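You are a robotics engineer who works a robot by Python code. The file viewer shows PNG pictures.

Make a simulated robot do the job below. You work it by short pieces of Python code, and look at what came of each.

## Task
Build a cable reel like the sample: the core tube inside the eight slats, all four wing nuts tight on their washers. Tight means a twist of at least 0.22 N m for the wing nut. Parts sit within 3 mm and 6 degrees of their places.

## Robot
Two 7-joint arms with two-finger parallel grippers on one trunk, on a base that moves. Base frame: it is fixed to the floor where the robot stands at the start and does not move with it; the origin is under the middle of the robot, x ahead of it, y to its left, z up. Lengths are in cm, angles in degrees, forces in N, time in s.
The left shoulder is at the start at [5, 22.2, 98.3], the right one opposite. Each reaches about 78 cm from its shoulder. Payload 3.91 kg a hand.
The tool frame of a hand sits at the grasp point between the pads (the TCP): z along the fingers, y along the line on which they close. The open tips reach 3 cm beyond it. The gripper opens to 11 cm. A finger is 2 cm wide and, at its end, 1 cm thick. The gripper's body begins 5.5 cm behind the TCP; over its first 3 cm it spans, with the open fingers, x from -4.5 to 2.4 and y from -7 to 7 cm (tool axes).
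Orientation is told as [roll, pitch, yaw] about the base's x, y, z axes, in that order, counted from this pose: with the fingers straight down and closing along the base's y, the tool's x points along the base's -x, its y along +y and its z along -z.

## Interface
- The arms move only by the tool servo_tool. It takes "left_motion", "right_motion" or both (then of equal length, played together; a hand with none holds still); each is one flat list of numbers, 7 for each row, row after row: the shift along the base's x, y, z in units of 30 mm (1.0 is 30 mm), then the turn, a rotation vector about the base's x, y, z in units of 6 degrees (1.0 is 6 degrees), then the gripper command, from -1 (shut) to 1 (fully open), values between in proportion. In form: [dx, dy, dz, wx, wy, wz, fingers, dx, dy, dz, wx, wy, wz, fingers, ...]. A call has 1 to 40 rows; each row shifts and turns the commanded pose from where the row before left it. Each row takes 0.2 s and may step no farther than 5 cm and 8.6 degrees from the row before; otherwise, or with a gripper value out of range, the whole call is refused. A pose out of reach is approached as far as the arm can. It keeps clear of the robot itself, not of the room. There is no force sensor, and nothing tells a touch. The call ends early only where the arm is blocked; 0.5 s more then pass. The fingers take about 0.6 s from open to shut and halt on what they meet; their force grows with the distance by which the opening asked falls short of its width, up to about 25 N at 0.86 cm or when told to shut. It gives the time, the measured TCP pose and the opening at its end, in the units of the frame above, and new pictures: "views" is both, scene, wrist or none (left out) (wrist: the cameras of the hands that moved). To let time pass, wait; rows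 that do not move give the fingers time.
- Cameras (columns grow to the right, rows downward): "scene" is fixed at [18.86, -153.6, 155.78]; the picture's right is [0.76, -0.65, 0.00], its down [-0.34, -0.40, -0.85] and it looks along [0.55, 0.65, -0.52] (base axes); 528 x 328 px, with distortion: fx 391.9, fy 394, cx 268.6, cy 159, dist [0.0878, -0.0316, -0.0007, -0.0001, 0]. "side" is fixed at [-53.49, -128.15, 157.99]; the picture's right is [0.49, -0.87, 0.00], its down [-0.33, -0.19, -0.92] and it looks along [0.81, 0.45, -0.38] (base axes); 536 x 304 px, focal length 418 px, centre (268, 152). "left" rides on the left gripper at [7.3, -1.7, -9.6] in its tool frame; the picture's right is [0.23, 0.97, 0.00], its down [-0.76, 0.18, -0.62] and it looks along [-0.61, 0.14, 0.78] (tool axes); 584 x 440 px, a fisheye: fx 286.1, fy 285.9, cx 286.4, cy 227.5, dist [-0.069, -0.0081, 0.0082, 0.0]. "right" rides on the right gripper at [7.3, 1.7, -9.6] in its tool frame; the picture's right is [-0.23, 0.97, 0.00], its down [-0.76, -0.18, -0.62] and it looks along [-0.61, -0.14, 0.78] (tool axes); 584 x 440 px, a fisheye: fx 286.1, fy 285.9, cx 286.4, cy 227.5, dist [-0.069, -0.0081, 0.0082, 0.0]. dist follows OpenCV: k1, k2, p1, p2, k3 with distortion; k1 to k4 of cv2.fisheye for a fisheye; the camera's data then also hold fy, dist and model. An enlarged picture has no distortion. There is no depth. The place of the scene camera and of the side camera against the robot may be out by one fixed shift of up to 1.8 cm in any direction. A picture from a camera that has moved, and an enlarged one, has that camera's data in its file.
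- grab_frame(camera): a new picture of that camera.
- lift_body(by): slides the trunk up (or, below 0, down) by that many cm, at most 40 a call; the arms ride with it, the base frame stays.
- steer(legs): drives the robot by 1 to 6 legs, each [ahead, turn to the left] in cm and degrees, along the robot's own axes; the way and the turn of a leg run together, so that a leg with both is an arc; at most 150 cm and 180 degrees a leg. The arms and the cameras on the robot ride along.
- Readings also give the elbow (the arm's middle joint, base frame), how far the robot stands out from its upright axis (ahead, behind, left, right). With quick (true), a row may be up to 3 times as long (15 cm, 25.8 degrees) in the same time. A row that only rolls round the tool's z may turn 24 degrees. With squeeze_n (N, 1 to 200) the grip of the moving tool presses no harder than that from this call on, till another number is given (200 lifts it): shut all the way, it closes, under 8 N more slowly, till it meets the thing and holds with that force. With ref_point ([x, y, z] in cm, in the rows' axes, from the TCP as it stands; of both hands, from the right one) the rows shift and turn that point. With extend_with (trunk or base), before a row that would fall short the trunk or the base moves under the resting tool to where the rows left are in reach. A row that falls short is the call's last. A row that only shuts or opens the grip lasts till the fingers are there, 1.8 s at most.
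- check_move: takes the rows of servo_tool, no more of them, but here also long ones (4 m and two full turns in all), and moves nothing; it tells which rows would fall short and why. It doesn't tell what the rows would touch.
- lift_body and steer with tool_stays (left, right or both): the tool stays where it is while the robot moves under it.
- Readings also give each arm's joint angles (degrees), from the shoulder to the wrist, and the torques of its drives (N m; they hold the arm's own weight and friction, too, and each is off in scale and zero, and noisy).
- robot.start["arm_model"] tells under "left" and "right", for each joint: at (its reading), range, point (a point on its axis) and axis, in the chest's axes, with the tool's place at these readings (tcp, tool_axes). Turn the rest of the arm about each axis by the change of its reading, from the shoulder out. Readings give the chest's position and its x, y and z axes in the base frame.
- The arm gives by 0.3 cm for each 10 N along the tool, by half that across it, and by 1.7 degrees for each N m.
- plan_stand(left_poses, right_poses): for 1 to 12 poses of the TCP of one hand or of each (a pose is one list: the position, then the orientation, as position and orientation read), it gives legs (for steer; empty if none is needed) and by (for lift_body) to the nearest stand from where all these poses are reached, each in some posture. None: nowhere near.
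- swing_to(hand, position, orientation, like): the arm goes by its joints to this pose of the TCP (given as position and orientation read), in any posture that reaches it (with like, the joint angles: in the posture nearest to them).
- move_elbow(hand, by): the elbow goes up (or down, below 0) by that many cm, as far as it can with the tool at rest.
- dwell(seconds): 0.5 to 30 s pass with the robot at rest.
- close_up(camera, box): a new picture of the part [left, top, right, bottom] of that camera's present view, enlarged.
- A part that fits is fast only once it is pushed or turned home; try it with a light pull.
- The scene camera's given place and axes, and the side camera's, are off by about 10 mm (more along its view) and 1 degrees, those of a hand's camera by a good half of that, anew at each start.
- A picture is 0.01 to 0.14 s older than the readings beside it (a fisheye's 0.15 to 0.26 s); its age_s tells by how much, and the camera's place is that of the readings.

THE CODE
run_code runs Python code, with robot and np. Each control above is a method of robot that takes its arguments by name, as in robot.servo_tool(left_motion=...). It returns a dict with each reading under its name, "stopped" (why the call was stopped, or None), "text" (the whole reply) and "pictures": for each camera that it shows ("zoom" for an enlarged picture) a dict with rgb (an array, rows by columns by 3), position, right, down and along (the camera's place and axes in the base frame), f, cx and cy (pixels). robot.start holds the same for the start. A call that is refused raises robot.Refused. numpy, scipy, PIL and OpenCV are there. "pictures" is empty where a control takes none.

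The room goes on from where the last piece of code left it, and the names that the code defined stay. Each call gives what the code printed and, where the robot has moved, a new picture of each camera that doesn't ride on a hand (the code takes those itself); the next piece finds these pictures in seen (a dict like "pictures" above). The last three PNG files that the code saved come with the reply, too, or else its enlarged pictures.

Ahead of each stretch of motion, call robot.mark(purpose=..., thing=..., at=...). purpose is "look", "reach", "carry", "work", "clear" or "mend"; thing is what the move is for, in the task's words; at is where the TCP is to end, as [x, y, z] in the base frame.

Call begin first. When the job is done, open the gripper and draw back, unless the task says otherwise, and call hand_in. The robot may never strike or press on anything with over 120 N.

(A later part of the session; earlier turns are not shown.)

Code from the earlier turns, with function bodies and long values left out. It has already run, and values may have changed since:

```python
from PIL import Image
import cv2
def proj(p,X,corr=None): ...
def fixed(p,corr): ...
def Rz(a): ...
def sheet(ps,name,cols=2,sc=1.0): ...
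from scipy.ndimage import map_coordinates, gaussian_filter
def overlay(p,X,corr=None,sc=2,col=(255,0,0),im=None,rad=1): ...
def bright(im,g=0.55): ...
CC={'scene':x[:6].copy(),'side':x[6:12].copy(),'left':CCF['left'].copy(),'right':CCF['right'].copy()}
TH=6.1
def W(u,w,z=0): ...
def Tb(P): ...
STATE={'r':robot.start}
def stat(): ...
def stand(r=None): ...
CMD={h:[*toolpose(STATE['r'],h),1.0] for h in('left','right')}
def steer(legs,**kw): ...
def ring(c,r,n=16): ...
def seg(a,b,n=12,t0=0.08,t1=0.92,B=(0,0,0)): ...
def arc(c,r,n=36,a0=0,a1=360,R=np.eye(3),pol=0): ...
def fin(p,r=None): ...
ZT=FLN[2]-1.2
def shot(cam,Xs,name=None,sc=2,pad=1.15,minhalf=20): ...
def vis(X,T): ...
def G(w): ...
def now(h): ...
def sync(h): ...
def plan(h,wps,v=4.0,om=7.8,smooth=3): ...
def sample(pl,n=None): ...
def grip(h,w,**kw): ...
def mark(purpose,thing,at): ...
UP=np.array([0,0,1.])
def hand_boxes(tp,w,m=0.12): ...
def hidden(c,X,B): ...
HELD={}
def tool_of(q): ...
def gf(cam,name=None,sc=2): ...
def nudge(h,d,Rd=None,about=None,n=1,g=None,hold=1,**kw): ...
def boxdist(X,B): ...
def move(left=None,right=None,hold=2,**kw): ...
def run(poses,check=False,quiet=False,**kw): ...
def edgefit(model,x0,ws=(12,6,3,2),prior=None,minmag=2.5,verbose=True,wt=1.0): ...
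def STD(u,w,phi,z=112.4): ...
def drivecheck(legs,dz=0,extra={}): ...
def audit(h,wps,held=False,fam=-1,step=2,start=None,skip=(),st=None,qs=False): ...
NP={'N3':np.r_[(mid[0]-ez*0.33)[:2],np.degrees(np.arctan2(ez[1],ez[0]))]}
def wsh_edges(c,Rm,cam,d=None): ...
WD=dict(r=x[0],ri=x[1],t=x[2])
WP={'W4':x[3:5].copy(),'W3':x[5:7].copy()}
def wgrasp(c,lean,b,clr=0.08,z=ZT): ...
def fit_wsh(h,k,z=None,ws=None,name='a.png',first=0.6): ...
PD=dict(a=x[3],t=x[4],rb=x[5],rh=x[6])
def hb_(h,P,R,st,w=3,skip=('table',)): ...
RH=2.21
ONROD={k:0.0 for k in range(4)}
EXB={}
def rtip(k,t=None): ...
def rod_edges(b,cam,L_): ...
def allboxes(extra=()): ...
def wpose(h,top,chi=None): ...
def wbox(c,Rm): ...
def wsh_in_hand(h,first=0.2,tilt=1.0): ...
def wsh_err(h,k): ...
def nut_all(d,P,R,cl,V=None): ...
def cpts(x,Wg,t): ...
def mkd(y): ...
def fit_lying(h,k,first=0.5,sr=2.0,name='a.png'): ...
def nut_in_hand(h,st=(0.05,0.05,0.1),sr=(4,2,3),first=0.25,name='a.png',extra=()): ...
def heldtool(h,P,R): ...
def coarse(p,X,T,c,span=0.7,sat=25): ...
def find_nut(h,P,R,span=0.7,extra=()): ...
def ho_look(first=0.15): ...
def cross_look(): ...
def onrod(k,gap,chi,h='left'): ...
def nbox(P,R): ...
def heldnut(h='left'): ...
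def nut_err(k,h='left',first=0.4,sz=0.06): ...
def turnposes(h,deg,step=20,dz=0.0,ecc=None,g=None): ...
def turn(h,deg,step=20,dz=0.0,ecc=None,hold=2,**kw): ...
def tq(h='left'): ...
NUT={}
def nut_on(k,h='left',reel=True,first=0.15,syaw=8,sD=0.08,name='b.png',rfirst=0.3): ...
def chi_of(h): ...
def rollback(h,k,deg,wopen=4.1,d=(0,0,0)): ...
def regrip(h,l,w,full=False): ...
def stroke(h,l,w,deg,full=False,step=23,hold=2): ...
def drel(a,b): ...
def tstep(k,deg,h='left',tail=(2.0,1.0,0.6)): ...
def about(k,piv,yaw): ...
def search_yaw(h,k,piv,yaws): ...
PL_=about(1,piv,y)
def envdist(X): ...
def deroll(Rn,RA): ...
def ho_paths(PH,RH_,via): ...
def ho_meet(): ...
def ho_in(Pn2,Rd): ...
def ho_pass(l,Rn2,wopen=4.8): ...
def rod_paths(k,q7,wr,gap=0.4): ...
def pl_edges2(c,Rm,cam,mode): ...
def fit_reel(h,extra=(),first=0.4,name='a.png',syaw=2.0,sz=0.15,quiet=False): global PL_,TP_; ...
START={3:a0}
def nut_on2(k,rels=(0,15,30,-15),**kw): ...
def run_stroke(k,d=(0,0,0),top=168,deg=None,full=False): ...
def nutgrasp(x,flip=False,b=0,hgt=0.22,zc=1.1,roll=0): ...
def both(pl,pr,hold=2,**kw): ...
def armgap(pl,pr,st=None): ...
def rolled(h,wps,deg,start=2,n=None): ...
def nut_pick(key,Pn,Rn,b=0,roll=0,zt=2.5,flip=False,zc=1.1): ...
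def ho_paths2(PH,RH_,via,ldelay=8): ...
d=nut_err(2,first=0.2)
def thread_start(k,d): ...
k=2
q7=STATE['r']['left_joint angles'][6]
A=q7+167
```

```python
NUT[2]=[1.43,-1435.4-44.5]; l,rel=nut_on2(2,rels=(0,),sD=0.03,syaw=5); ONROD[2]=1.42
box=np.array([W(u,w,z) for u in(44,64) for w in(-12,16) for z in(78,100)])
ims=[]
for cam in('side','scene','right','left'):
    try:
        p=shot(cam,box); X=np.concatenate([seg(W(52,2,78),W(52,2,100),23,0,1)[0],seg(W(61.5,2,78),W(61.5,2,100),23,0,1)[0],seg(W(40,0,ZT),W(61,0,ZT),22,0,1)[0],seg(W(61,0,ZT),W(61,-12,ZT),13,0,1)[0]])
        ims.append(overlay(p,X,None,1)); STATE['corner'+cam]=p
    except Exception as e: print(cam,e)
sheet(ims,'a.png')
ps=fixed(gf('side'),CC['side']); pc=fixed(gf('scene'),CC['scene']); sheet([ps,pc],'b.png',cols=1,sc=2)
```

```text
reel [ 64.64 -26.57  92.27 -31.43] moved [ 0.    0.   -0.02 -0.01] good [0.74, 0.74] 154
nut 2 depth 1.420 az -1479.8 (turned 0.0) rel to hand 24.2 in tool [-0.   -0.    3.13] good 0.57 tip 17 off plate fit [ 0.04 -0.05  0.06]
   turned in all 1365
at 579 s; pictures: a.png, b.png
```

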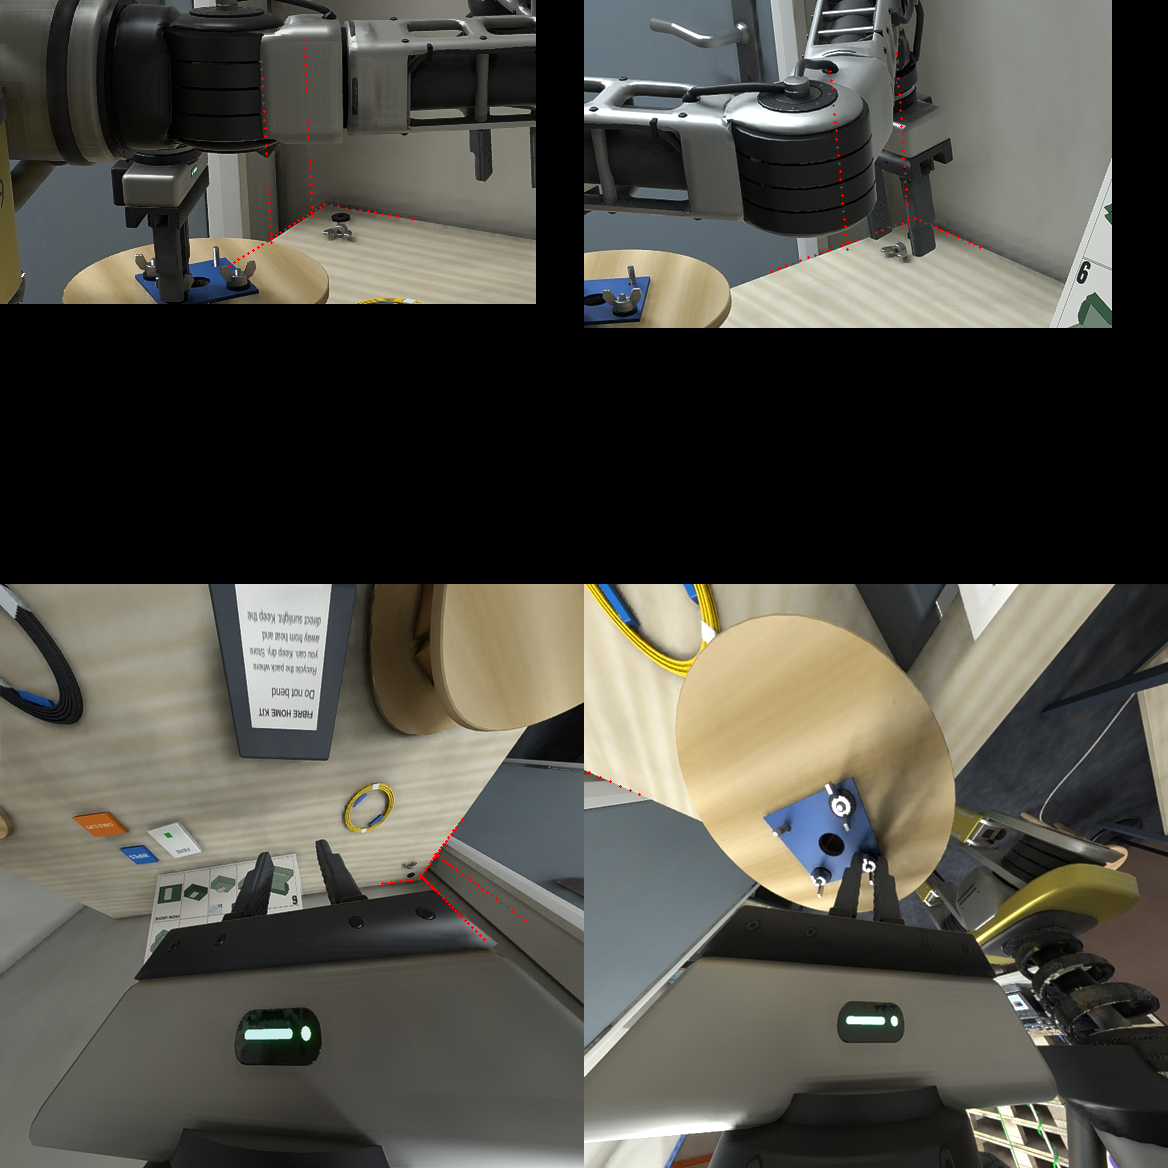

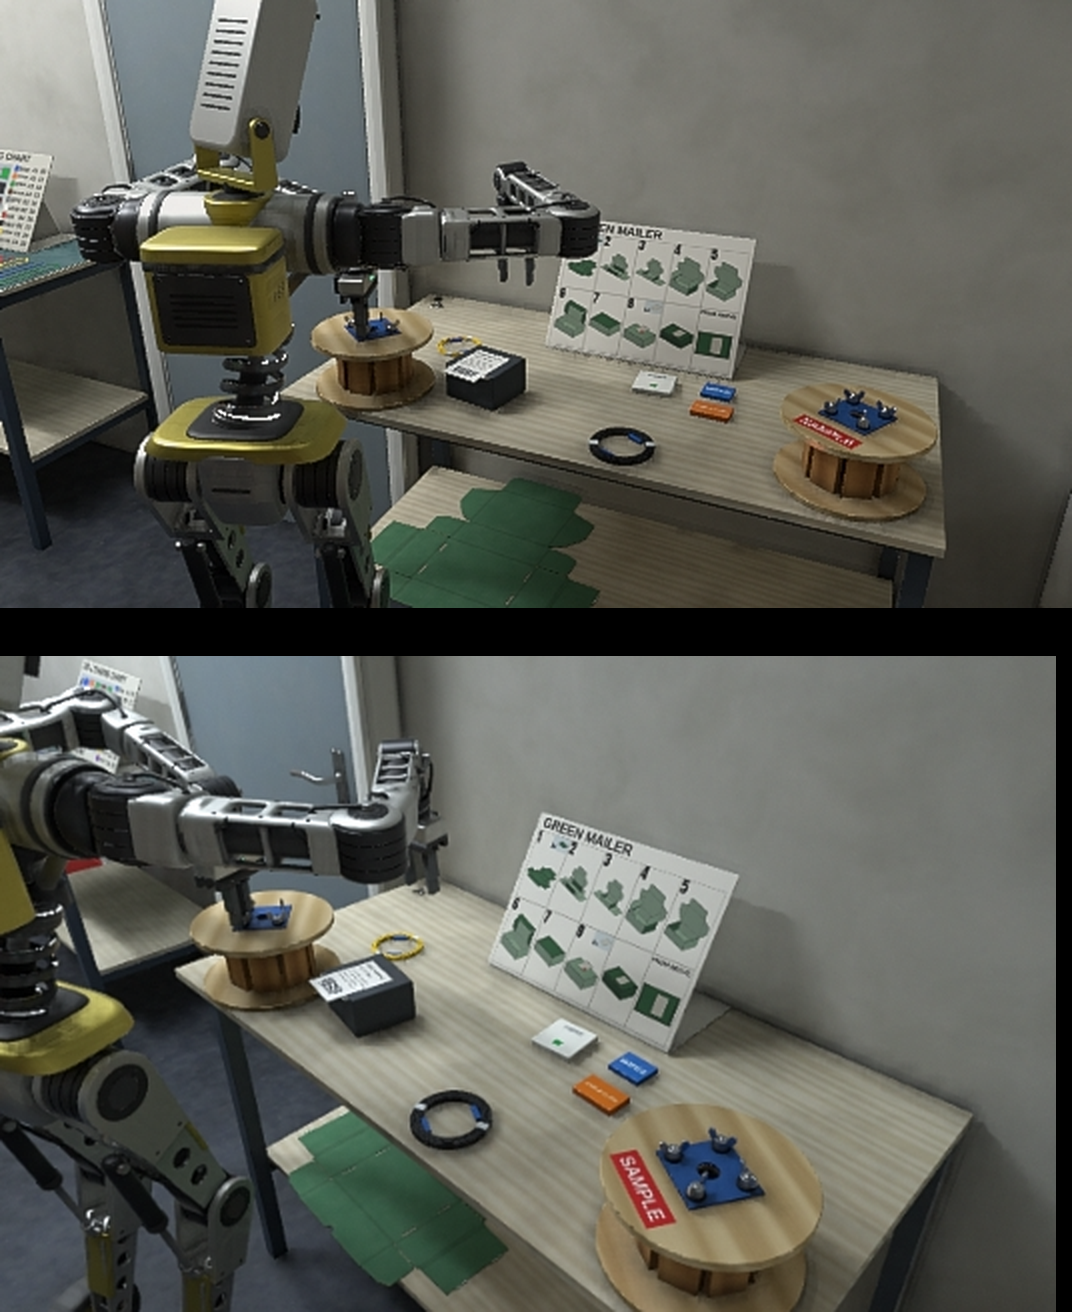

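```python
def bearing_strip(cam,z0,z1,u=61.5,ws=(-8,30),n=760):
    """the picture mapped onto the wall's plane: columns are w, rows are z"""
    p=shot(cam,np.array([W(u,w,z) for w in ws for z in(z0,z1)]),pad=1.05); wv=np.linspace(ws[1],ws[0],n); zv=np.linspace(z1,z0,120)
    X=np.array([W(u,w,z) for z in zv for w in wv]); uv=proj(p,X); im=np.stack([map_coordinates(p['rgb'][...,c],[uv[:,1],uv[:,0]],order=1) for c in range(3)],-1).reshape(120,n,3).copy()
    for w in range(-5,30,5):
        c=int(round((ws[1]-w)/(ws[1]-ws[0])*(n-1))); im[:8,c]=(255,0,0); cv2.putText(im,str(w),(c+2,20),0,0.4,(255,255,0),1)
    g=np.abs(np.diff(gaussian_filter(np.median(im[25:].astype(float).mean(2),0),1.5))); pk=[i for i in range(3,n-4) if g[i]==g[max(0,i-6):i+7].max() and g[i]>1.0]
    print(cam,'from',Tb(p['position']).round(1),'edges at w',[(round(float(wv[i]),2),int(g[i])) for i in pk]); return bright(im,.7)
sheet([bearing_strip('side',112,128),bearing_strip('scene',118,130),bearing_strip('right',82,92),bearing_strip('left',70,84)],'a.png',cols=1,sc=1.5)
```

```text
side from [-117.3 -106.   158.5] edges at w [(17.03, 34), (14.88, 2), (12.18, 11), (11.03, 2), (6.87, 8), (6.42, 1), (5.57, 1)]
scene from [ -47.  -137.4  155.4] edges at w [(26.85, 21), (25.04, 3), (22.14, 10), (19.74, 6), (18.64, 1), (7.17, 12), (6.12, 2), (5.62, 1)]
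right from [ 20.3 -38.9 111.3] edges at w [(28.1, 7), (25.84, 1), (22.19, 4), (19.19, 2), (7.02, 4), (6.02, 1), (2.01, 2)]
left from [ 10.8 -23.3 105. ] edges at w []
at 579 s; pictures: a.png
```

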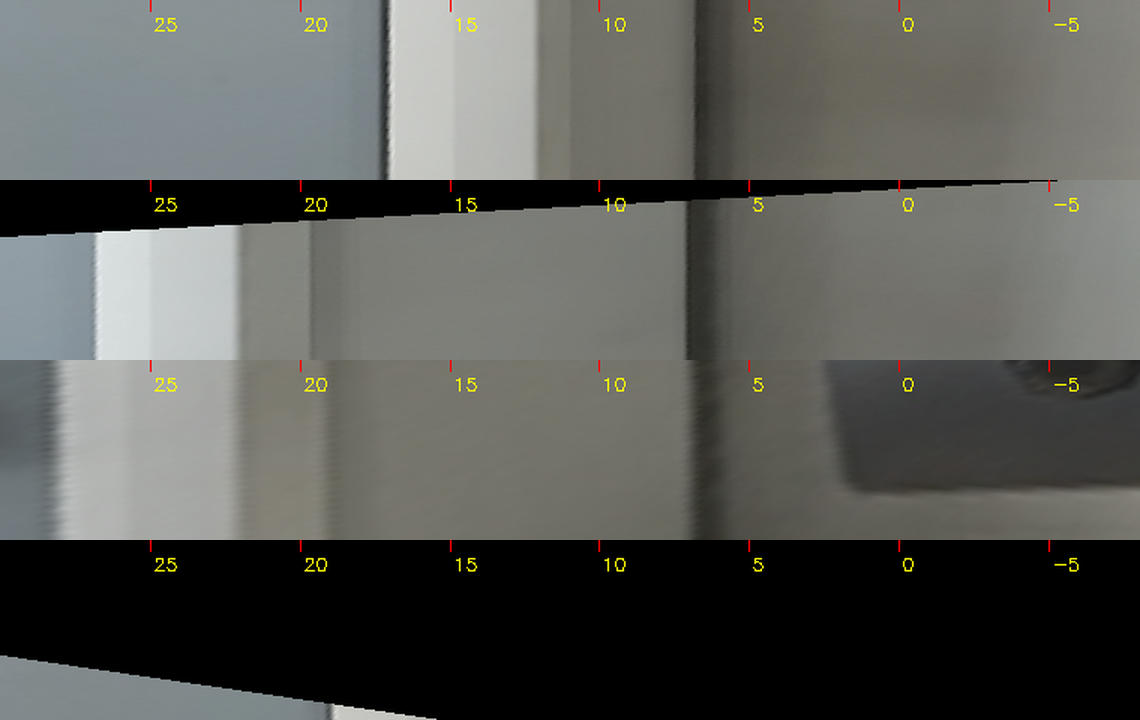

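```python
_envC=envdist
def envdist(X):
    D=_envC(X); D['door']=np.minimum(np.minimum(boxdist(X,(W(70.5,57,100),Rz(TH),np.array([20,50,100]))),boxdist(X,(W(49.9,53.9,100),Rz(TH),np.array([0.8,50,100])))),boxdist(X,(W(46,25,100),Rz(TH),np.array([4,13,12])))); return D
z=stand()[2]
for phi in(58,63,67):
    st=STD(-24.4,-16.8,phi,z); print(phi)
    print('   N2 F',[hb_('right',*nutgrasp(NP['N2'],True,b),st,4.5) for b in(7,11)],'H',[hb_('right',*nutgrasp(NP['N2'],False,-b),st,4.5) for b in(14,)])
    print('   W1',[hb_('right',*wgrasp(WP['W1'],205,b),st,3.6) for b in(26,31,35)])
    print('   rod0',[hb_('right',*wgrasp(rtip(0),lean,31,0,PL_[2]),st,3.4,skip=('table','rods','top')) for lean in(300,330,0,30)])
    print('   over',[hb_('right',*wgrasp(rtip(0),lean,31,0,PL_[2]+5),st,3.4,skip=('table','rods','top')) for lean in(300,330,0,30)])
```

```text
58
   N2 F ["3 (3.7, 'door') [ 60  39 -19  10  35 -68  11]", "26 (3.5, 'door') [ 52  50 -49  32  64 -66  26]"] H ["23 (2.0, 'wall') [  50   54  -53   40   66  -63 -148]"]
   W1 ["11 (1.0, 'wall') [ 55  41 -30  17  46 -49   9]", "27 (1.9, 'wall') [ 51  50 -56  34  61 -43  25]", "34 (2.0, 'wall') [ 49  54 -61  41  59 -38  34]"]
   rod0 ["4 (10.2, 'box') [  83  123 -110  139   97  -48  -51]", "14 (11.4, 'box') [ 121  122 -130  130   99  -81  -75]", "20 (11.3, 'box') [  84  101 -104  124  111  -76 -100]", "22 (11.5, 'box') [ -39   91   20  121  109  -86 -118]"]
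   over ['no', "11 (14.5, 'box') [ 128  123 -123  133  104  -92  -69]", "17 (14.2, 'box') [ 105  104 -112  126  114  -89  -95]", "20 (14.5, 'box') [   5   97  -18  123  117  -89 -118]"]
63
   N2 F ["23 (3.7, 'door') [ 46  53 -32  30  57 -71  21]", "34 (3.5, 'door') [ 42  58 -41  40  66 -66  29]"] H ["26 (2.0, 'wall') [  40   62  -47   46   68  -62 -146]"]
   W1 ["25 (1.0, 'wall') [ 47  55 -48  32  65 -48  19]", "35 (1.9, 'wall') [ 41  59 -49  41  62 -42  29]", "41 (2.0, 'wall') [ 40  62 -56  47  59 -37  38]"]
   rod0 ['no', "12 (11.4, 'box') [  94  124 -114  131  106  -68  -81]", "18 (11.3, 'box') [ 112  115 -125  126  104  -87  -99]", "20 (11.5, 'box') [  88   99 -108  124  107  -87 -119]"]
   over ['no', "9 (14.5, 'box') [ 75 125 -92 134 118 -67 -82]", "15 (14.2, 'box') [ 118  117 -118  128  110  -98  -93]", "17 (14.5, 'box') [  95  101 -104  126  112  -97 -115]"]
67
   N2 F ["29 (3.7, 'door') [ 38  60 -33  36  67 -70  24]", "39 (3.5, 'door') [ 31  64 -33  45  68 -65  30]"] H ["25 (2.0, 'wall') [  25   64  -27   50   64  -64 -146]"]
   W1 ["31 (1.0, 'wall') [ 37  61 -41  38  66 -48  21]", "39 (1.9, 'wall') [ 32  65 -42  46  63 -42  31]", "44 (2.0, 'wall') [ 25  65 -36  51  55 -39  37]"]
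   rod0 ['no', 'no', "16 (11.3, 'box') [ 109  122 -121  127  103  -89 -100]", "18 (11.5, 'box') [ 112  110 -127  126  102  -96 -118]"]
   over ['no', 'no', "14 (14.2, 'box') [ 108  123 -110  130  110  -97  -96]", "15 (14.5, 'box') [  76  108  -89  128  114  -93 -119]"]
at 579 s; pictures: none, as the robot has not moved
```

```python
mark('clear','wing nut',CMD['left'][0]+UP*7); grip('left',2.9,quiet=True)
move(left=[(CMD['left'][0]+UP*7,None,None,2.5)],hold=1)
drivecheck([[0,41]]); stat()
```

```text
left t=581.1 err [-0.07  0.1  -0.02  0.13  0.26 -0.12] w 2.93 q [ 101   -4  -97  100  100  -80 -168]
end [-24.4 -16.7] 61.0 card [ 1.2  3.3  5.6  9.9 13.4 16.4 24.8 28.9 33.1 37.4  3.2  1.5] other 43.9
left (5.3, 'rods') [5.3, 6.6, 9.2]
right (11.4, 'top') [12.8, 11.7, 12.0]
left [60.64, -27.56, 103.07] [0.1, -0.3, 116.0] w 2.93 q [ 101   -4  -97  100  100  -80 -168] el [  1.  12. 127.]
right [84.01, -48.6, 103.0] [0.1, -6.2, 10.0] w 4.45 q [ 82  78 -79 106  85 -89  45] el [  5. -60. 120.]
t 581.1 base [29.58, -31.63, 26.0] chest [29.48, -31.42, 120.87] out [45.6, 29.3, 29.3, 57.0]
at 581 s; pictures: scene, side
```

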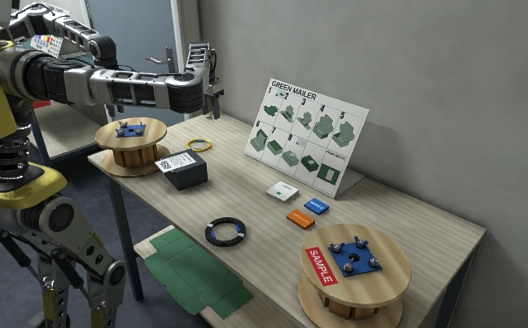

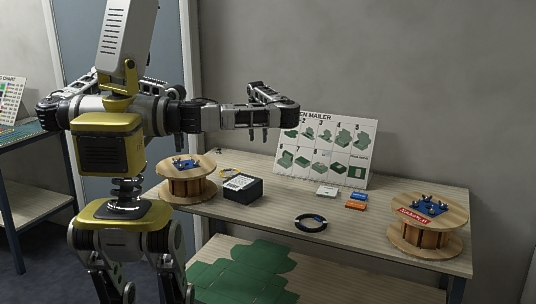

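```python
PW,RW=wgrasp(WP['W1'],205,31,0.03); mark('reach','washer',PW)
r=steer([[0,41]]); print(r.get('stopped')); stat()
try:
    fit_wsh('right','W1',first=0.9,name='a.png'); fit_lying('right','N2',first=0.7,sr=3,name='b.png')
except Exception as e: print('corner',e)
Image.fromarray(gf('right')['rgb']).save('c.png')
```

```text
stand [-24.443 -16.697 120.87 ] 59.9
None
left [50.81, -8.5, 102.93] [0.1, -0.2, 156.0] w 2.93 q [ 101   -4  -97  100  100  -80 -168] el [-23.  22. 127.]
right [82.35, -9.61, 102.94] [0.0, -6.1, 49.9] w 4.45 q [ 82  78 -78 106  85 -89  45] el [ 26. -31. 120.]
t 583.6 base [29.41, -31.32, 66.0] chest [29.47, -31.4, 120.87] out [45.5, 29.3, 29.3, 57.0]
edges ['36/36/40 m0.19']
W1 [109.924  -9.965  80.285] moved [ 0.38  0.1  -0.04]
nut moved (own axes) [-0.02  0.07  0.22] [-2.8 -0.9  1.1] good [0.72] [123]
N2 [ 105.78  -13.03 -164.69    0.      0.76    0.  ] z 0.8
at 584 s; pictures: scene, side, a.png, b.png, c.png
```

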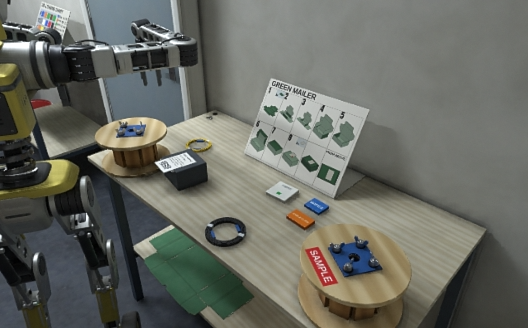

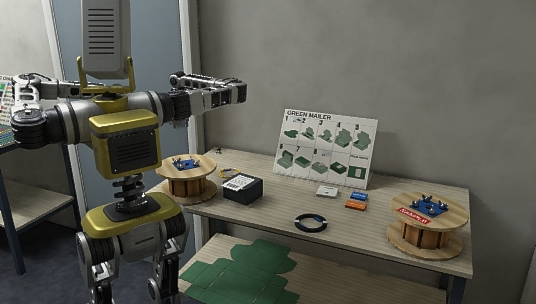

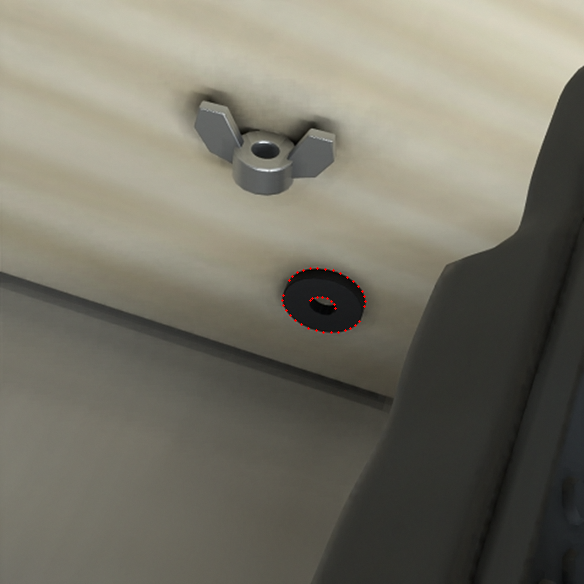

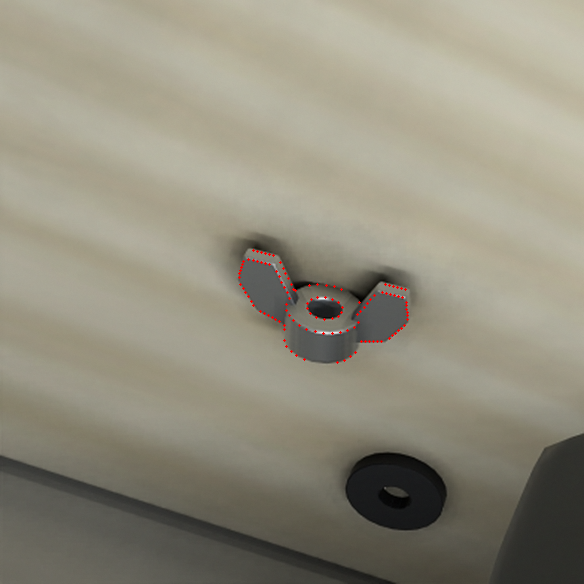

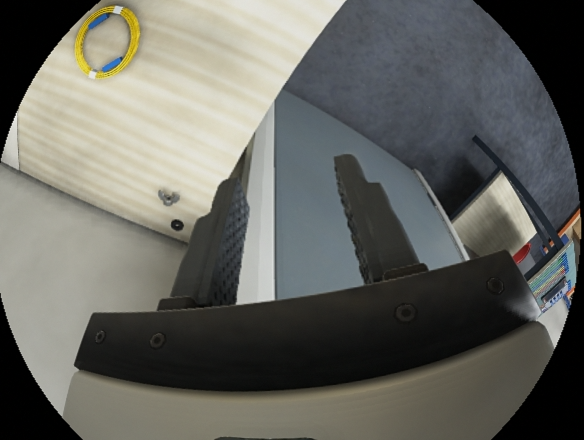

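```python
PW,RW=wgrasp(WP['W1'],205,31,0.03); P0,R0,_=CMD['right']
wr=[(PW+UP*8-Rz(TH)@[5,2,0],RW,G(3.6)),(PW+UP*2.5,RW,None,2.5)]
audit('right',wr+[(PW,RW,None,1)],qs=True,skip=('table',))
pr=sample(plan('right',wr)); P,R,g=CMD['left']; pl=[(P,R@Rz(-250*(i+1)/11),g) for i in range(11)]; armgap(pl,pr); ok=both(pl,pr,check=True); print(Tb(np.r_[WP['W1'],80]))
```

```text
right 19/12.4[ 78 -95  43] 33/9.5[ 73 -81  43] 48/6.3[ 67 -67  45] 62/2.7do[ 64 -53  48] 48/2.6do[ 74 -39  45] 13/1.7wa[111 -26  31] 16/1.5wa[117 -26  25] 12/1.5wa[123 -25  22]
arm-arm [13.9, 21.1, 25.0, 29.4, 26.8, 23.1]
14 rows: every row is in reach
[57.833 -3.933 80.   ]
at 584 s; pictures: scene, side
```

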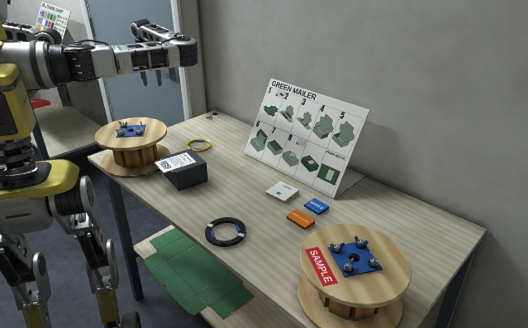

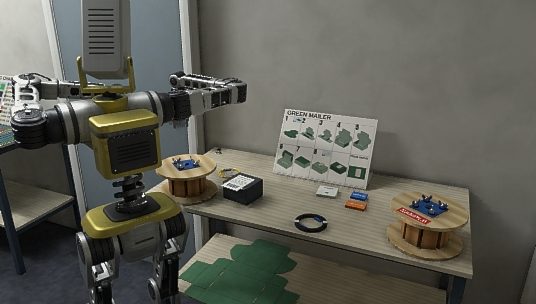

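```python
PW,RW=wgrasp(WP['W1'],204,33,0.03)
wr=[(PW+UP*8-Rz(TH)@[5,2.5,0],RW,G(3.6)),(PW+UP*2.5,RW,None,2.5)]; pr=sample(plan('right',wr))
assert both(pl,pr,check=True); both(pl,pr)
x=fit_wsh('right','W1',first=0.7); Image.fromarray(gf('right')['rgb']).save('b.png')
```

```text
14 rows: every row is in reach
 left t=586.4 err [ 0.04  0.14  0.05  0.05 -0.05  0.27] w 2.93 q [ 125  -11 -116  100  125  -57   72]
 right t=586.4 err [-0.23 -0.1   0.1   0.27  0.12  0.01] w 3.71 q [ 62  61 -87  45  74 -36  39]
edges ['27/33/40 m0.34']
W1 [110.019  -9.921  80.307] moved [ 0.1   0.04 -0.02]
at 586 s; pictures: scene, side, a.png, b.png
```

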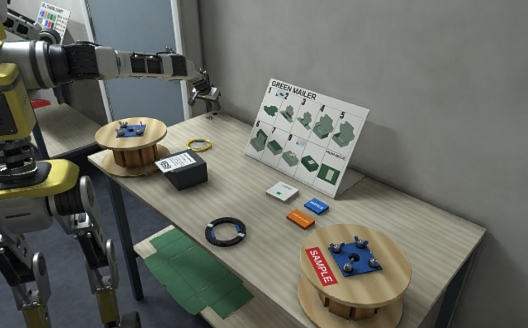

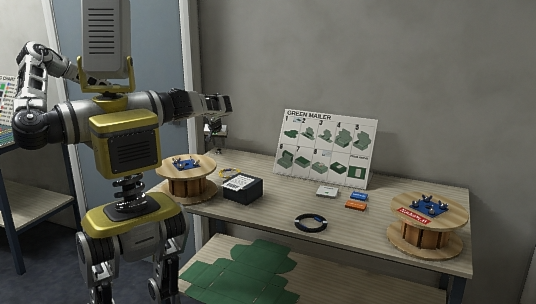

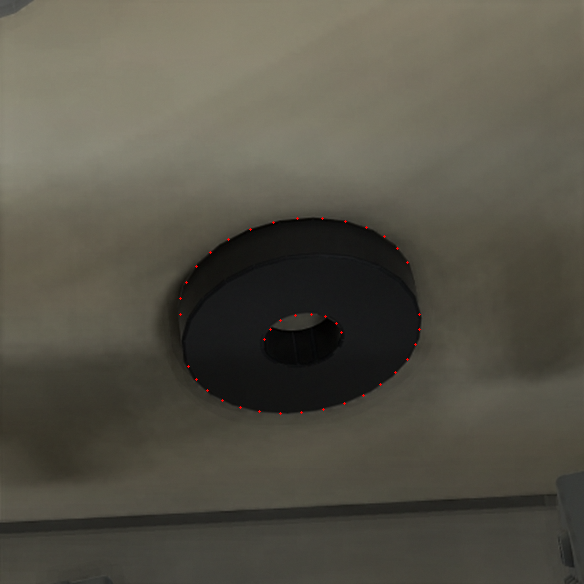

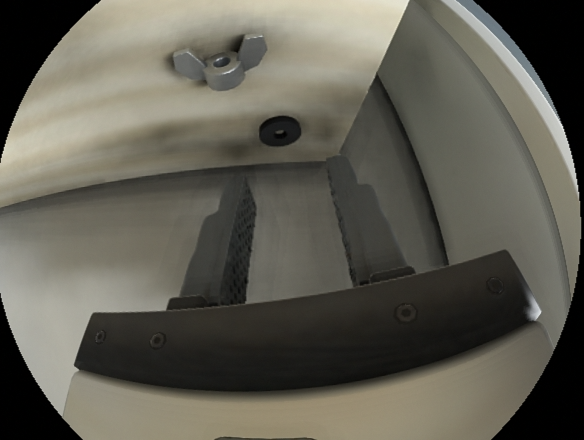

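```python
h='right'; PW,RW=wgrasp(WP['W1'],204,33,0.02); sync(h)
move(right=[(PW,RW,None,1.3)],smooth=2)
x=fit_wsh(h,'W1',first=0.3); P,R=tool_of(fin(gf(h))); l=R.T@(x-P); e=Rz(204)[:,0]
cs=[P+R@[1,s*1.1,3]-(x-UP*WD['t']) for s in(1,-1)]; print('in tool',l.round(2),'corner ahead/height',[(round(float(c@e),2),round(float(c[2]),2)) for c in cs])
```

```text
right t=587.7 err [ 0.25  0.07  0.13  0.1  -0.23 -0.04] w 3.71 q [ 59  56 -85  36  78 -33  33]
edges ['27/35/40 m0.40']
W1 [110.153  -9.918  80.338] moved [0.13 0.   0.01]
in tool [ 0.84 -0.02  2.77] corner ahead/height [(0.01, 0.14), (0.01, 0.14)]
at 588 s; pictures: scene, side, a.png
```

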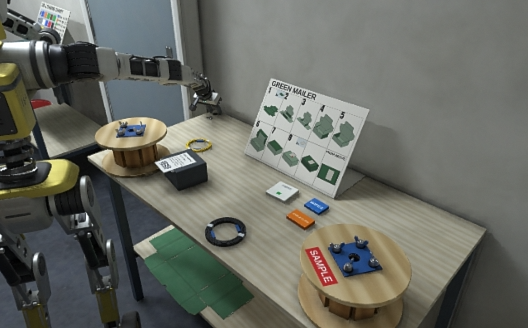

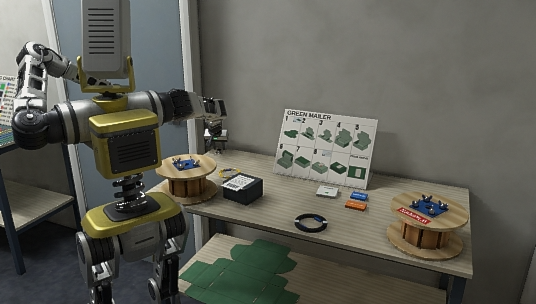

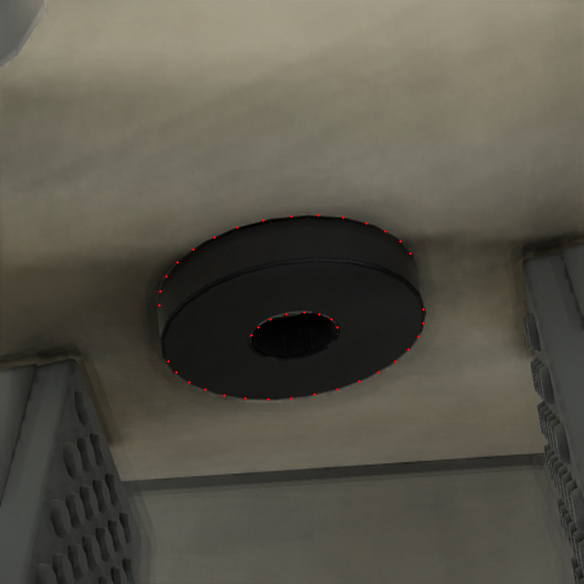

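```python
Pc,Rc,_=CMD[h]; Pc=Pc+e*0.14-UP*0.03
run({h:[(Pc,Rc,G(3.0)),(Pc,Rc,G(2.6)),(Pc,Rc,G(1.6)),(Pc,Rc,G(1.6))]}); print(STATE['r']['right_width'])
x=fit_wsh(h,'W1',first=0.3); P,R=tool_of(fin(gf(h))); l=R.T@(x-P); HELD[h]=(l,R.T.copy())
cs=[P+R@[1,s*1.1,3]-(x-UP*WD['t']) for s in(1,-1)]; print('in tool',l.round(2),'corner ahead/height',[(round(float(c@e),2),round(float(c[2]),2)) for c in cs])
P0,R0,_=CMD[h]; P1,R1=wpose(h,rtip(0)+UP*(WD['t']+0.6),0)
def RW1(chi): return Rz(chi-204)@R0
wr=[(P0+UP*2.5,None,None,1.5),(W(47,-7,92),RW1(210),None),(W(36,-11,99),RW1(265),None),(W(27,-15,101),RW1(325),None),(P1+UP*2.5,R1,None),(P1,R1,None,1.5)]
audit('right',wr,qs=True); armgap([CMD['left']],sample(plan('right',wr))); ok=move(right=wr,check=True)
```

```text
right t=589.0 err [ 0.19  0.21  0.09  0.14 -0.04  0.07] w 1.99 q [ 59  56 -85  36  78 -34  33]
1.99
edges ['24/24/30 m0.31']
W1 [109.81   -9.886  80.374] moved [-0.34  0.03  0.05]
in tool [0.91 0.   2.6 ] corner ahead/height [(-0.14, 0.03), (-0.15, 0.03)]
right 16/0.7ta[107 -23  35] 35/2.3do[ 78 -32  48] 62/4.1[ 58 -45  54] 44/9.1[ 58 -48  44] 11/10.1[ 69 -48  20] 21/11.2[ 81 -51  -3] 35/11.8[100 -49 -26] 12/10.3[ 97 -70 -42] 10/8.4[104 -77 -57] 11/7.1[108 -86 -70] 14/6.2[109 -94 -80] 27/4.2[118 -85 -92] 20/2.5ro[114 -90 -95] 18/0.8ro[111 -89 -97] 19/0.3ro[110 -88 -97]
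arm-arm [21.2, 25.4, 27.8, 27.2, 27.1, 26.2, 24.6, 23.9, 23.9, 24.5, 24.1, 19.3, 14.5, 13.4]
30 rows: every row is in reach
at 589 s; pictures: scene, side, a.png
```

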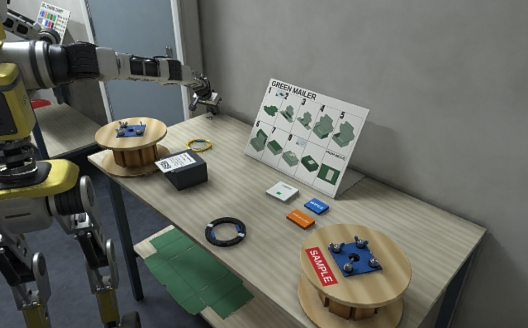

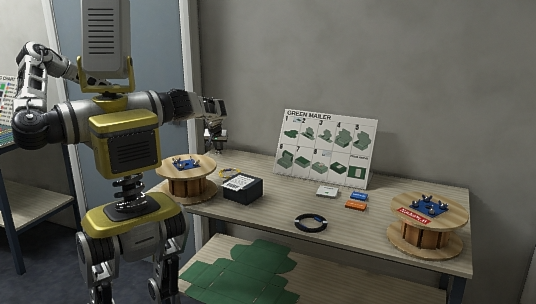

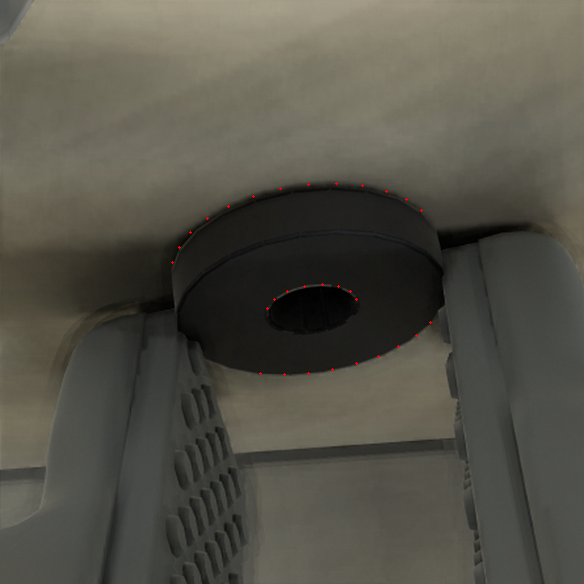

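```python
mark('mend','washer',CMD[h][0]+e*0.3)
grip(h,2.9,quiet=True); x=fit_wsh(h,'W1',first=0.3); P,R=tool_of(fin(gf(h))); a=float((P+R@[1,0,3]-x)@e); print('corner ahead',a)
Pc,Rc,_=CMD[h]; Pc=Pc+e*(0.24-a)
run({h:[(Pc+UP*0.04,Rc,G(2.9)),(Pc,Rc,G(2.6)),(Pc,Rc,G(2.6)),(Pc,Rc,G(1.65)),(Pc,Rc,G(1.65))]}); print(STATE['r']['right_width'])
x=fit_wsh(h,'W1',first=0.3); P,R=tool_of(fin(gf(h))); l=R.T@(x-P); HELD[h]=(l,R.T.copy())
cs=[P+R@[1,s*1.1,3]-(x-UP*WD['t']) for s in(1,-1)]; print('in tool',l.round(2),'corner ahead/height',[(round(float(c@e),2),round(float(c[2]),2)) for c in cs])
```

```text
edges ['28/35/40 m0.33']
W1 [109.972  -9.96   80.237] moved [ 0.16 -0.07 -0.09]
corner ahead 0.06916847584378182
 right t=591.2 err [ 0.3   0.13  0.11 -0.13  0.14  0.27] w 2.03 q [ 59  56 -85  37  78 -34  33]
2.03
edges ['23/27/32 m0.23']
W1 [110.048  -9.929  80.268] moved [ 0.08  0.03 -0.05]
in tool [ 0.71 -0.02  2.88] corner ahead/height [(0.18, 0.15), (0.17, 0.16)]
at 591 s; pictures: scene, side, a.png
```

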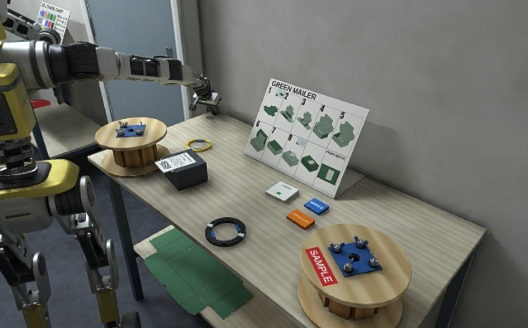

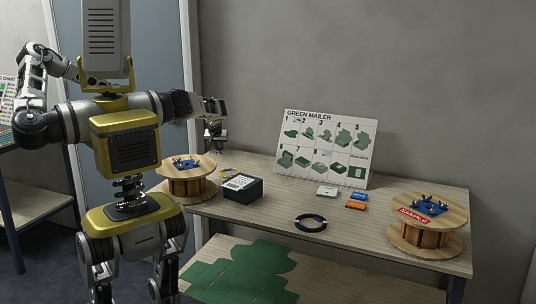

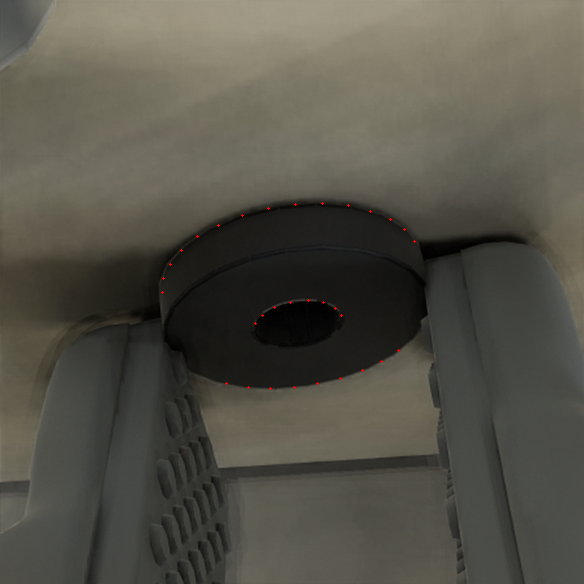

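```python
HELD[h]=(np.array([0.75,-0.015,2.8]),HELD[h][1]); P1,R1=wpose(h,rtip(0)+UP*(WD['t']+0.6),0); mark('carry','washer',P1-UP*2.4)
nudge(h,UP*1.5,n=1,hold=2)
c,Rm,im=wsh_in_hand(h,tilt=3); Image.fromarray(im).save('a.png'); print(HELD[h][0].round(2),np.degrees(Rm[:2,2]).round(1),STATE['r']['right_width'])
```

```text
right t=591.9 err [ 0.29  0.24 -0.13 -0.2   0.1   0.29] w 2.02 q [ 60  58 -85  40  76 -36  36]
edges ['31/34/34 m0.21']
washer moved in hand [-0.01 -0.    0.01] [-0.3  0.6]
[ 0.74 -0.02  2.81] [0.5 0.4] 2.02
at 592 s; pictures: scene, side, a.png
```

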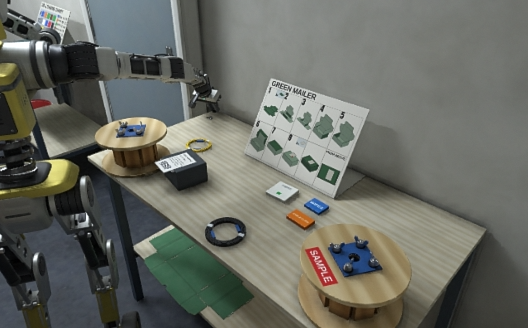

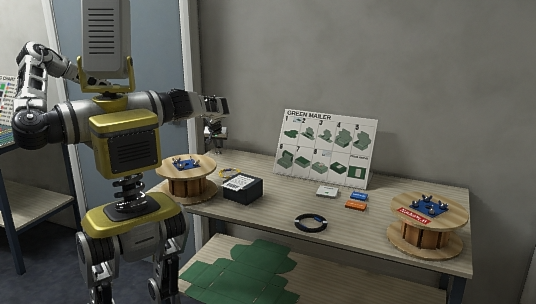

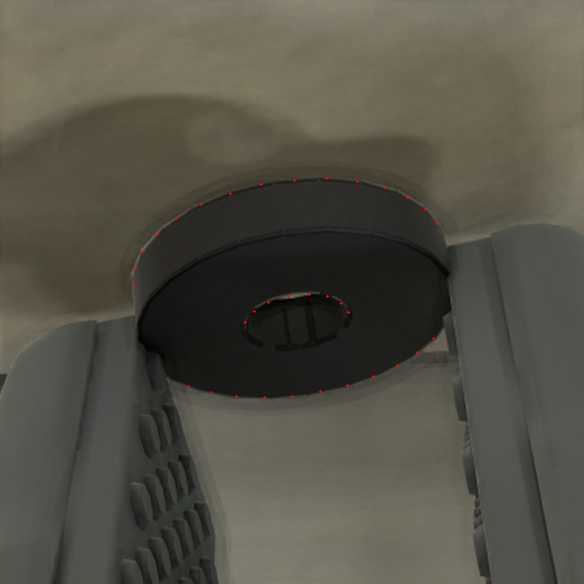

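```python
P0,R0,_=CMD[h]; P1,R1=wpose(h,rtip(0)+UP*(WD['t']+0.7),0)
wr=[(P0+UP*1.5,None,None,1.5),(W(47,-7,92),RW1(210),None),(W(37,-11,99),RW1(265),None),(W(28,-15,101),RW1(325),None),(P1+UP*2.5,R1,None),(P1,R1,None,1.5)]
move(right=wr,check='go')
for k in(1,2,3): EXB['n%d'%k]=nbox(rtip(k)-UP*NUT[k][0],Rz(NUT[k][1])); EXB['w%d'%k]=wbox(rtip(k)-UP*(RH-PD['t']-WD['t']),np.eye(3))
def wsh_err(h,k,first=0.4):
    c,Rm,im=wsh_in_hand(h); PL_[2]=92.28; fit_reel(h,wbox(c,Rm),name='a.png',sz=0.1,first=first); d=rtip(k)-(c-Rm[:,2]*WD['t']); print('tip-hole',d.round(3),'tilt',np.degrees(Rm[:2,2]).round(1))
    p=shot(h,np.r_[ring(c,1.5),ring(rtip(k)-UP*1.84,0.5)],minhalf=40); X=np.r_[arc(rtip(k),0.2,16)[0],arc(rtip(k)-UP*1.84,0.3,16)[0],vis(*rod_edges(rtip(k),p['position'],1.84))]
    sheet([im,overlay(dict(p,rgb=bright(p['rgb'],.6)),X,None,1)],'b.png'); return d
d=wsh_err(h,0,first=0.8); Image.fromarray(gf('left')['rgb']).save('c.png')
```

```text
right t=597.8 err [ 0.1   0.05 -0.16  0.1  -0.03  0.15] w 2.02 q [  74  105  -92  124  118  -78 -103]
edges ['27/33/34 m0.32']
washer moved in hand [ 0.04  0.   -0.03] [-0.2  0.2]
reel [ 64.52 -26.71  92.3  -31.48] moved [-0.12 -0.14  0.02 -0.05] good [0.91, 0.65] 117
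tip-hole [-0.266 -0.187 -0.518] tilt [0.2 0.1]
at 598 s; pictures: scene, side, a.png, b.png, c.png
```

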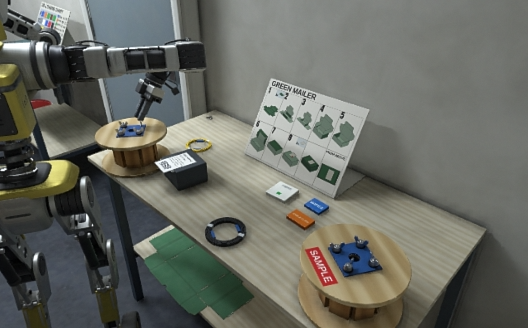

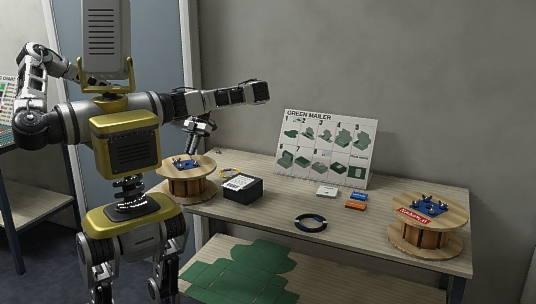

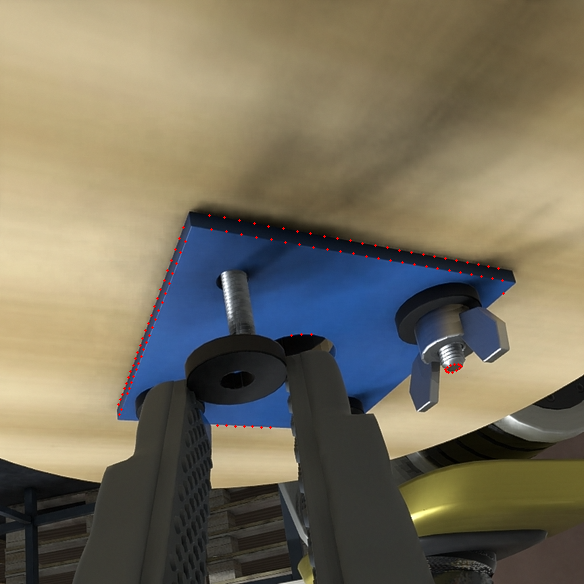

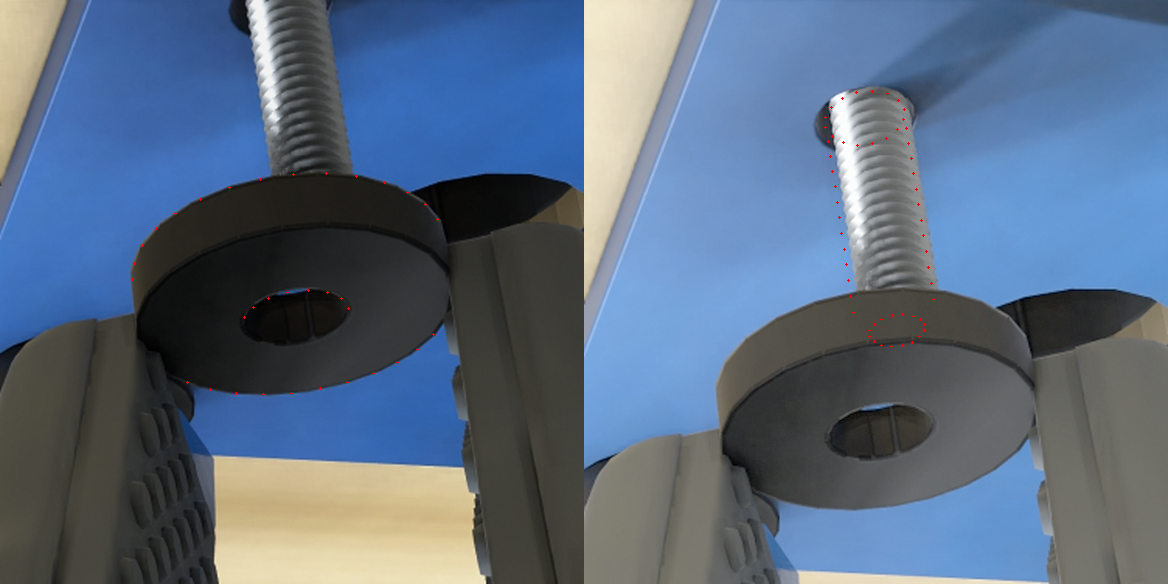

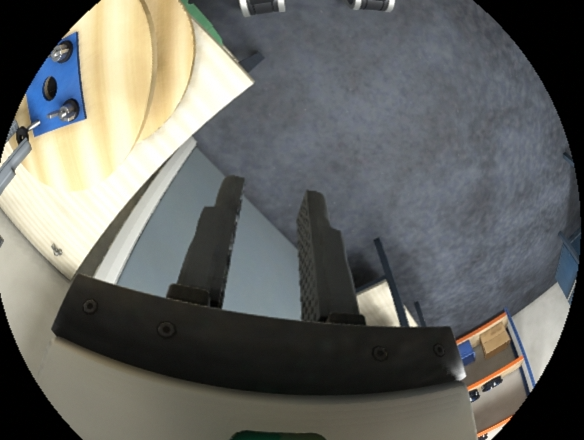

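```python
def two_view(k):
    h='right'; P,R=tool_of(fin(gf(h))); c=P+R@HELD[h][0]; Rm=R@HELD[h][1]; t=rtip(k); rows=[]; rhs=[]; ims=[]
    for cam in('right','left'):
        p=shot(cam,np.r_[ring(c,1.5),ring(t-UP*1.84,0.8)],minhalf=18,pad=1.3); hb=allboxes(); v=c-p['position']; v/=np.linalg.norm(v); a=np.cross(v,UP); a/=np.linalg.norm(a); b=np.cross(a,v)
        def fit(model,c0,V,span):
            X,T=model(c0); T[:,6]*=V; c1=c0+(coarse(p,X,T,c0,span) if span else 0)
            def m(x):
                X,T=model(c1+a*x[0]+b*x[1]); T[:,6]*=V; return [(p,X,T,None)]
            x,sd,_=edgefit(m,[0,0],(6,3,2),prior=lambda x:x/0.15,minmag=3,verbose=False); return c1+a*x[0]+b*x[1],vis(*m(x)[0][1:3])
        mw=lambda q:wsh_edges(q,Rm,p['position']); Vw=~hidden(p['position'],mw(c)[0],hand_boxes(now(h),STATE['r']['right_width'],0.05))
        cw,Xw=fit(mw,c,Vw,0.6 if cam=='left' else 0); t1=t+(cw-c)
        mr=lambda q:rod_edges(q,p['position'],1.84); Vr=~hidden(p['position'],mr(t)[0],wbox(c,Rm)+hand_boxes(now(h),STATE['r']['right_width'],0.05))
        ct,Xr=fit(mr,t1,Vr,0); dd=ct-(cw-Rm[:,2]*WD['t']); print(cam,'across %.3f up %.3f'%(dd@a,dd@b),'a',a.round(2),'tip seen',int(Vr[-16:].sum())); rows.append(a[:2]); rhs.append(dd@a)
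        ims.append(overlay(dict(p,rgb=bright(p['rgb'],.7)),np.r_[Xw,Xr],None,1))
    sheet(ims,'b.png'); d2=np.linalg.solve(np.array(rows),np.array(rhs)); print('tip-hole from two views',d2.round(3)); return d2
d2=two_view(0)
```

```text
right across -0.261 up -0.335 a [ 0.12  0.99 -0.  ] tip seen 0
coarse [0.78 4.32 6.32]
left across 0.365 up -0.510 a [-0.43 -0.9   0.  ] tip seen 0
tip-hole from two views [-0.399 -0.215]
at 598 s; pictures: b.png
```

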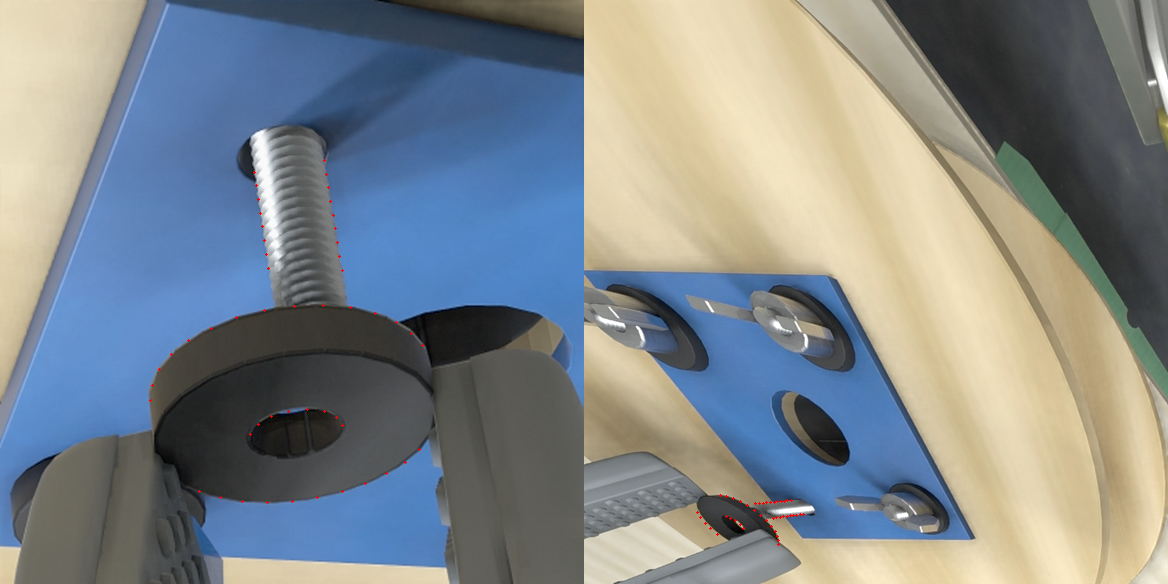

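```python
nudge(h,[-0.27,-0.19,-0.42],n=1,hold=2); d=wsh_err(h,0); d2=two_view(0)
```

```text
right t=598.5 err [ 0.2   0.13 -0.05  0.1  -0.08  0.13] w 2.02 q [  73  105  -92  124  117  -77 -103]
edges ['29/33/34 m0.29']
washer moved in hand [-0.  0. -0.] [0.  0.1]
reel [ 64.57 -26.73  92.3  -31.44] moved [ 0.04 -0.02  0.02  0.04] good [0.91, 0.67] 114
tip-hole [-0.064 -0.096 -0.2  ] tilt [0.2 0.1]
right across -0.149 up -0.194 a [ 0.12  0.99 -0.  ] tip seen 0
coarse [0.79 4.28 6.28]
left across 0.197 up -0.173 a [-0.43 -0.9   0.  ] tip seen 0
tip-hole from two views [-0.189 -0.128]
at 599 s; pictures: scene, side, a.png, b.png
```

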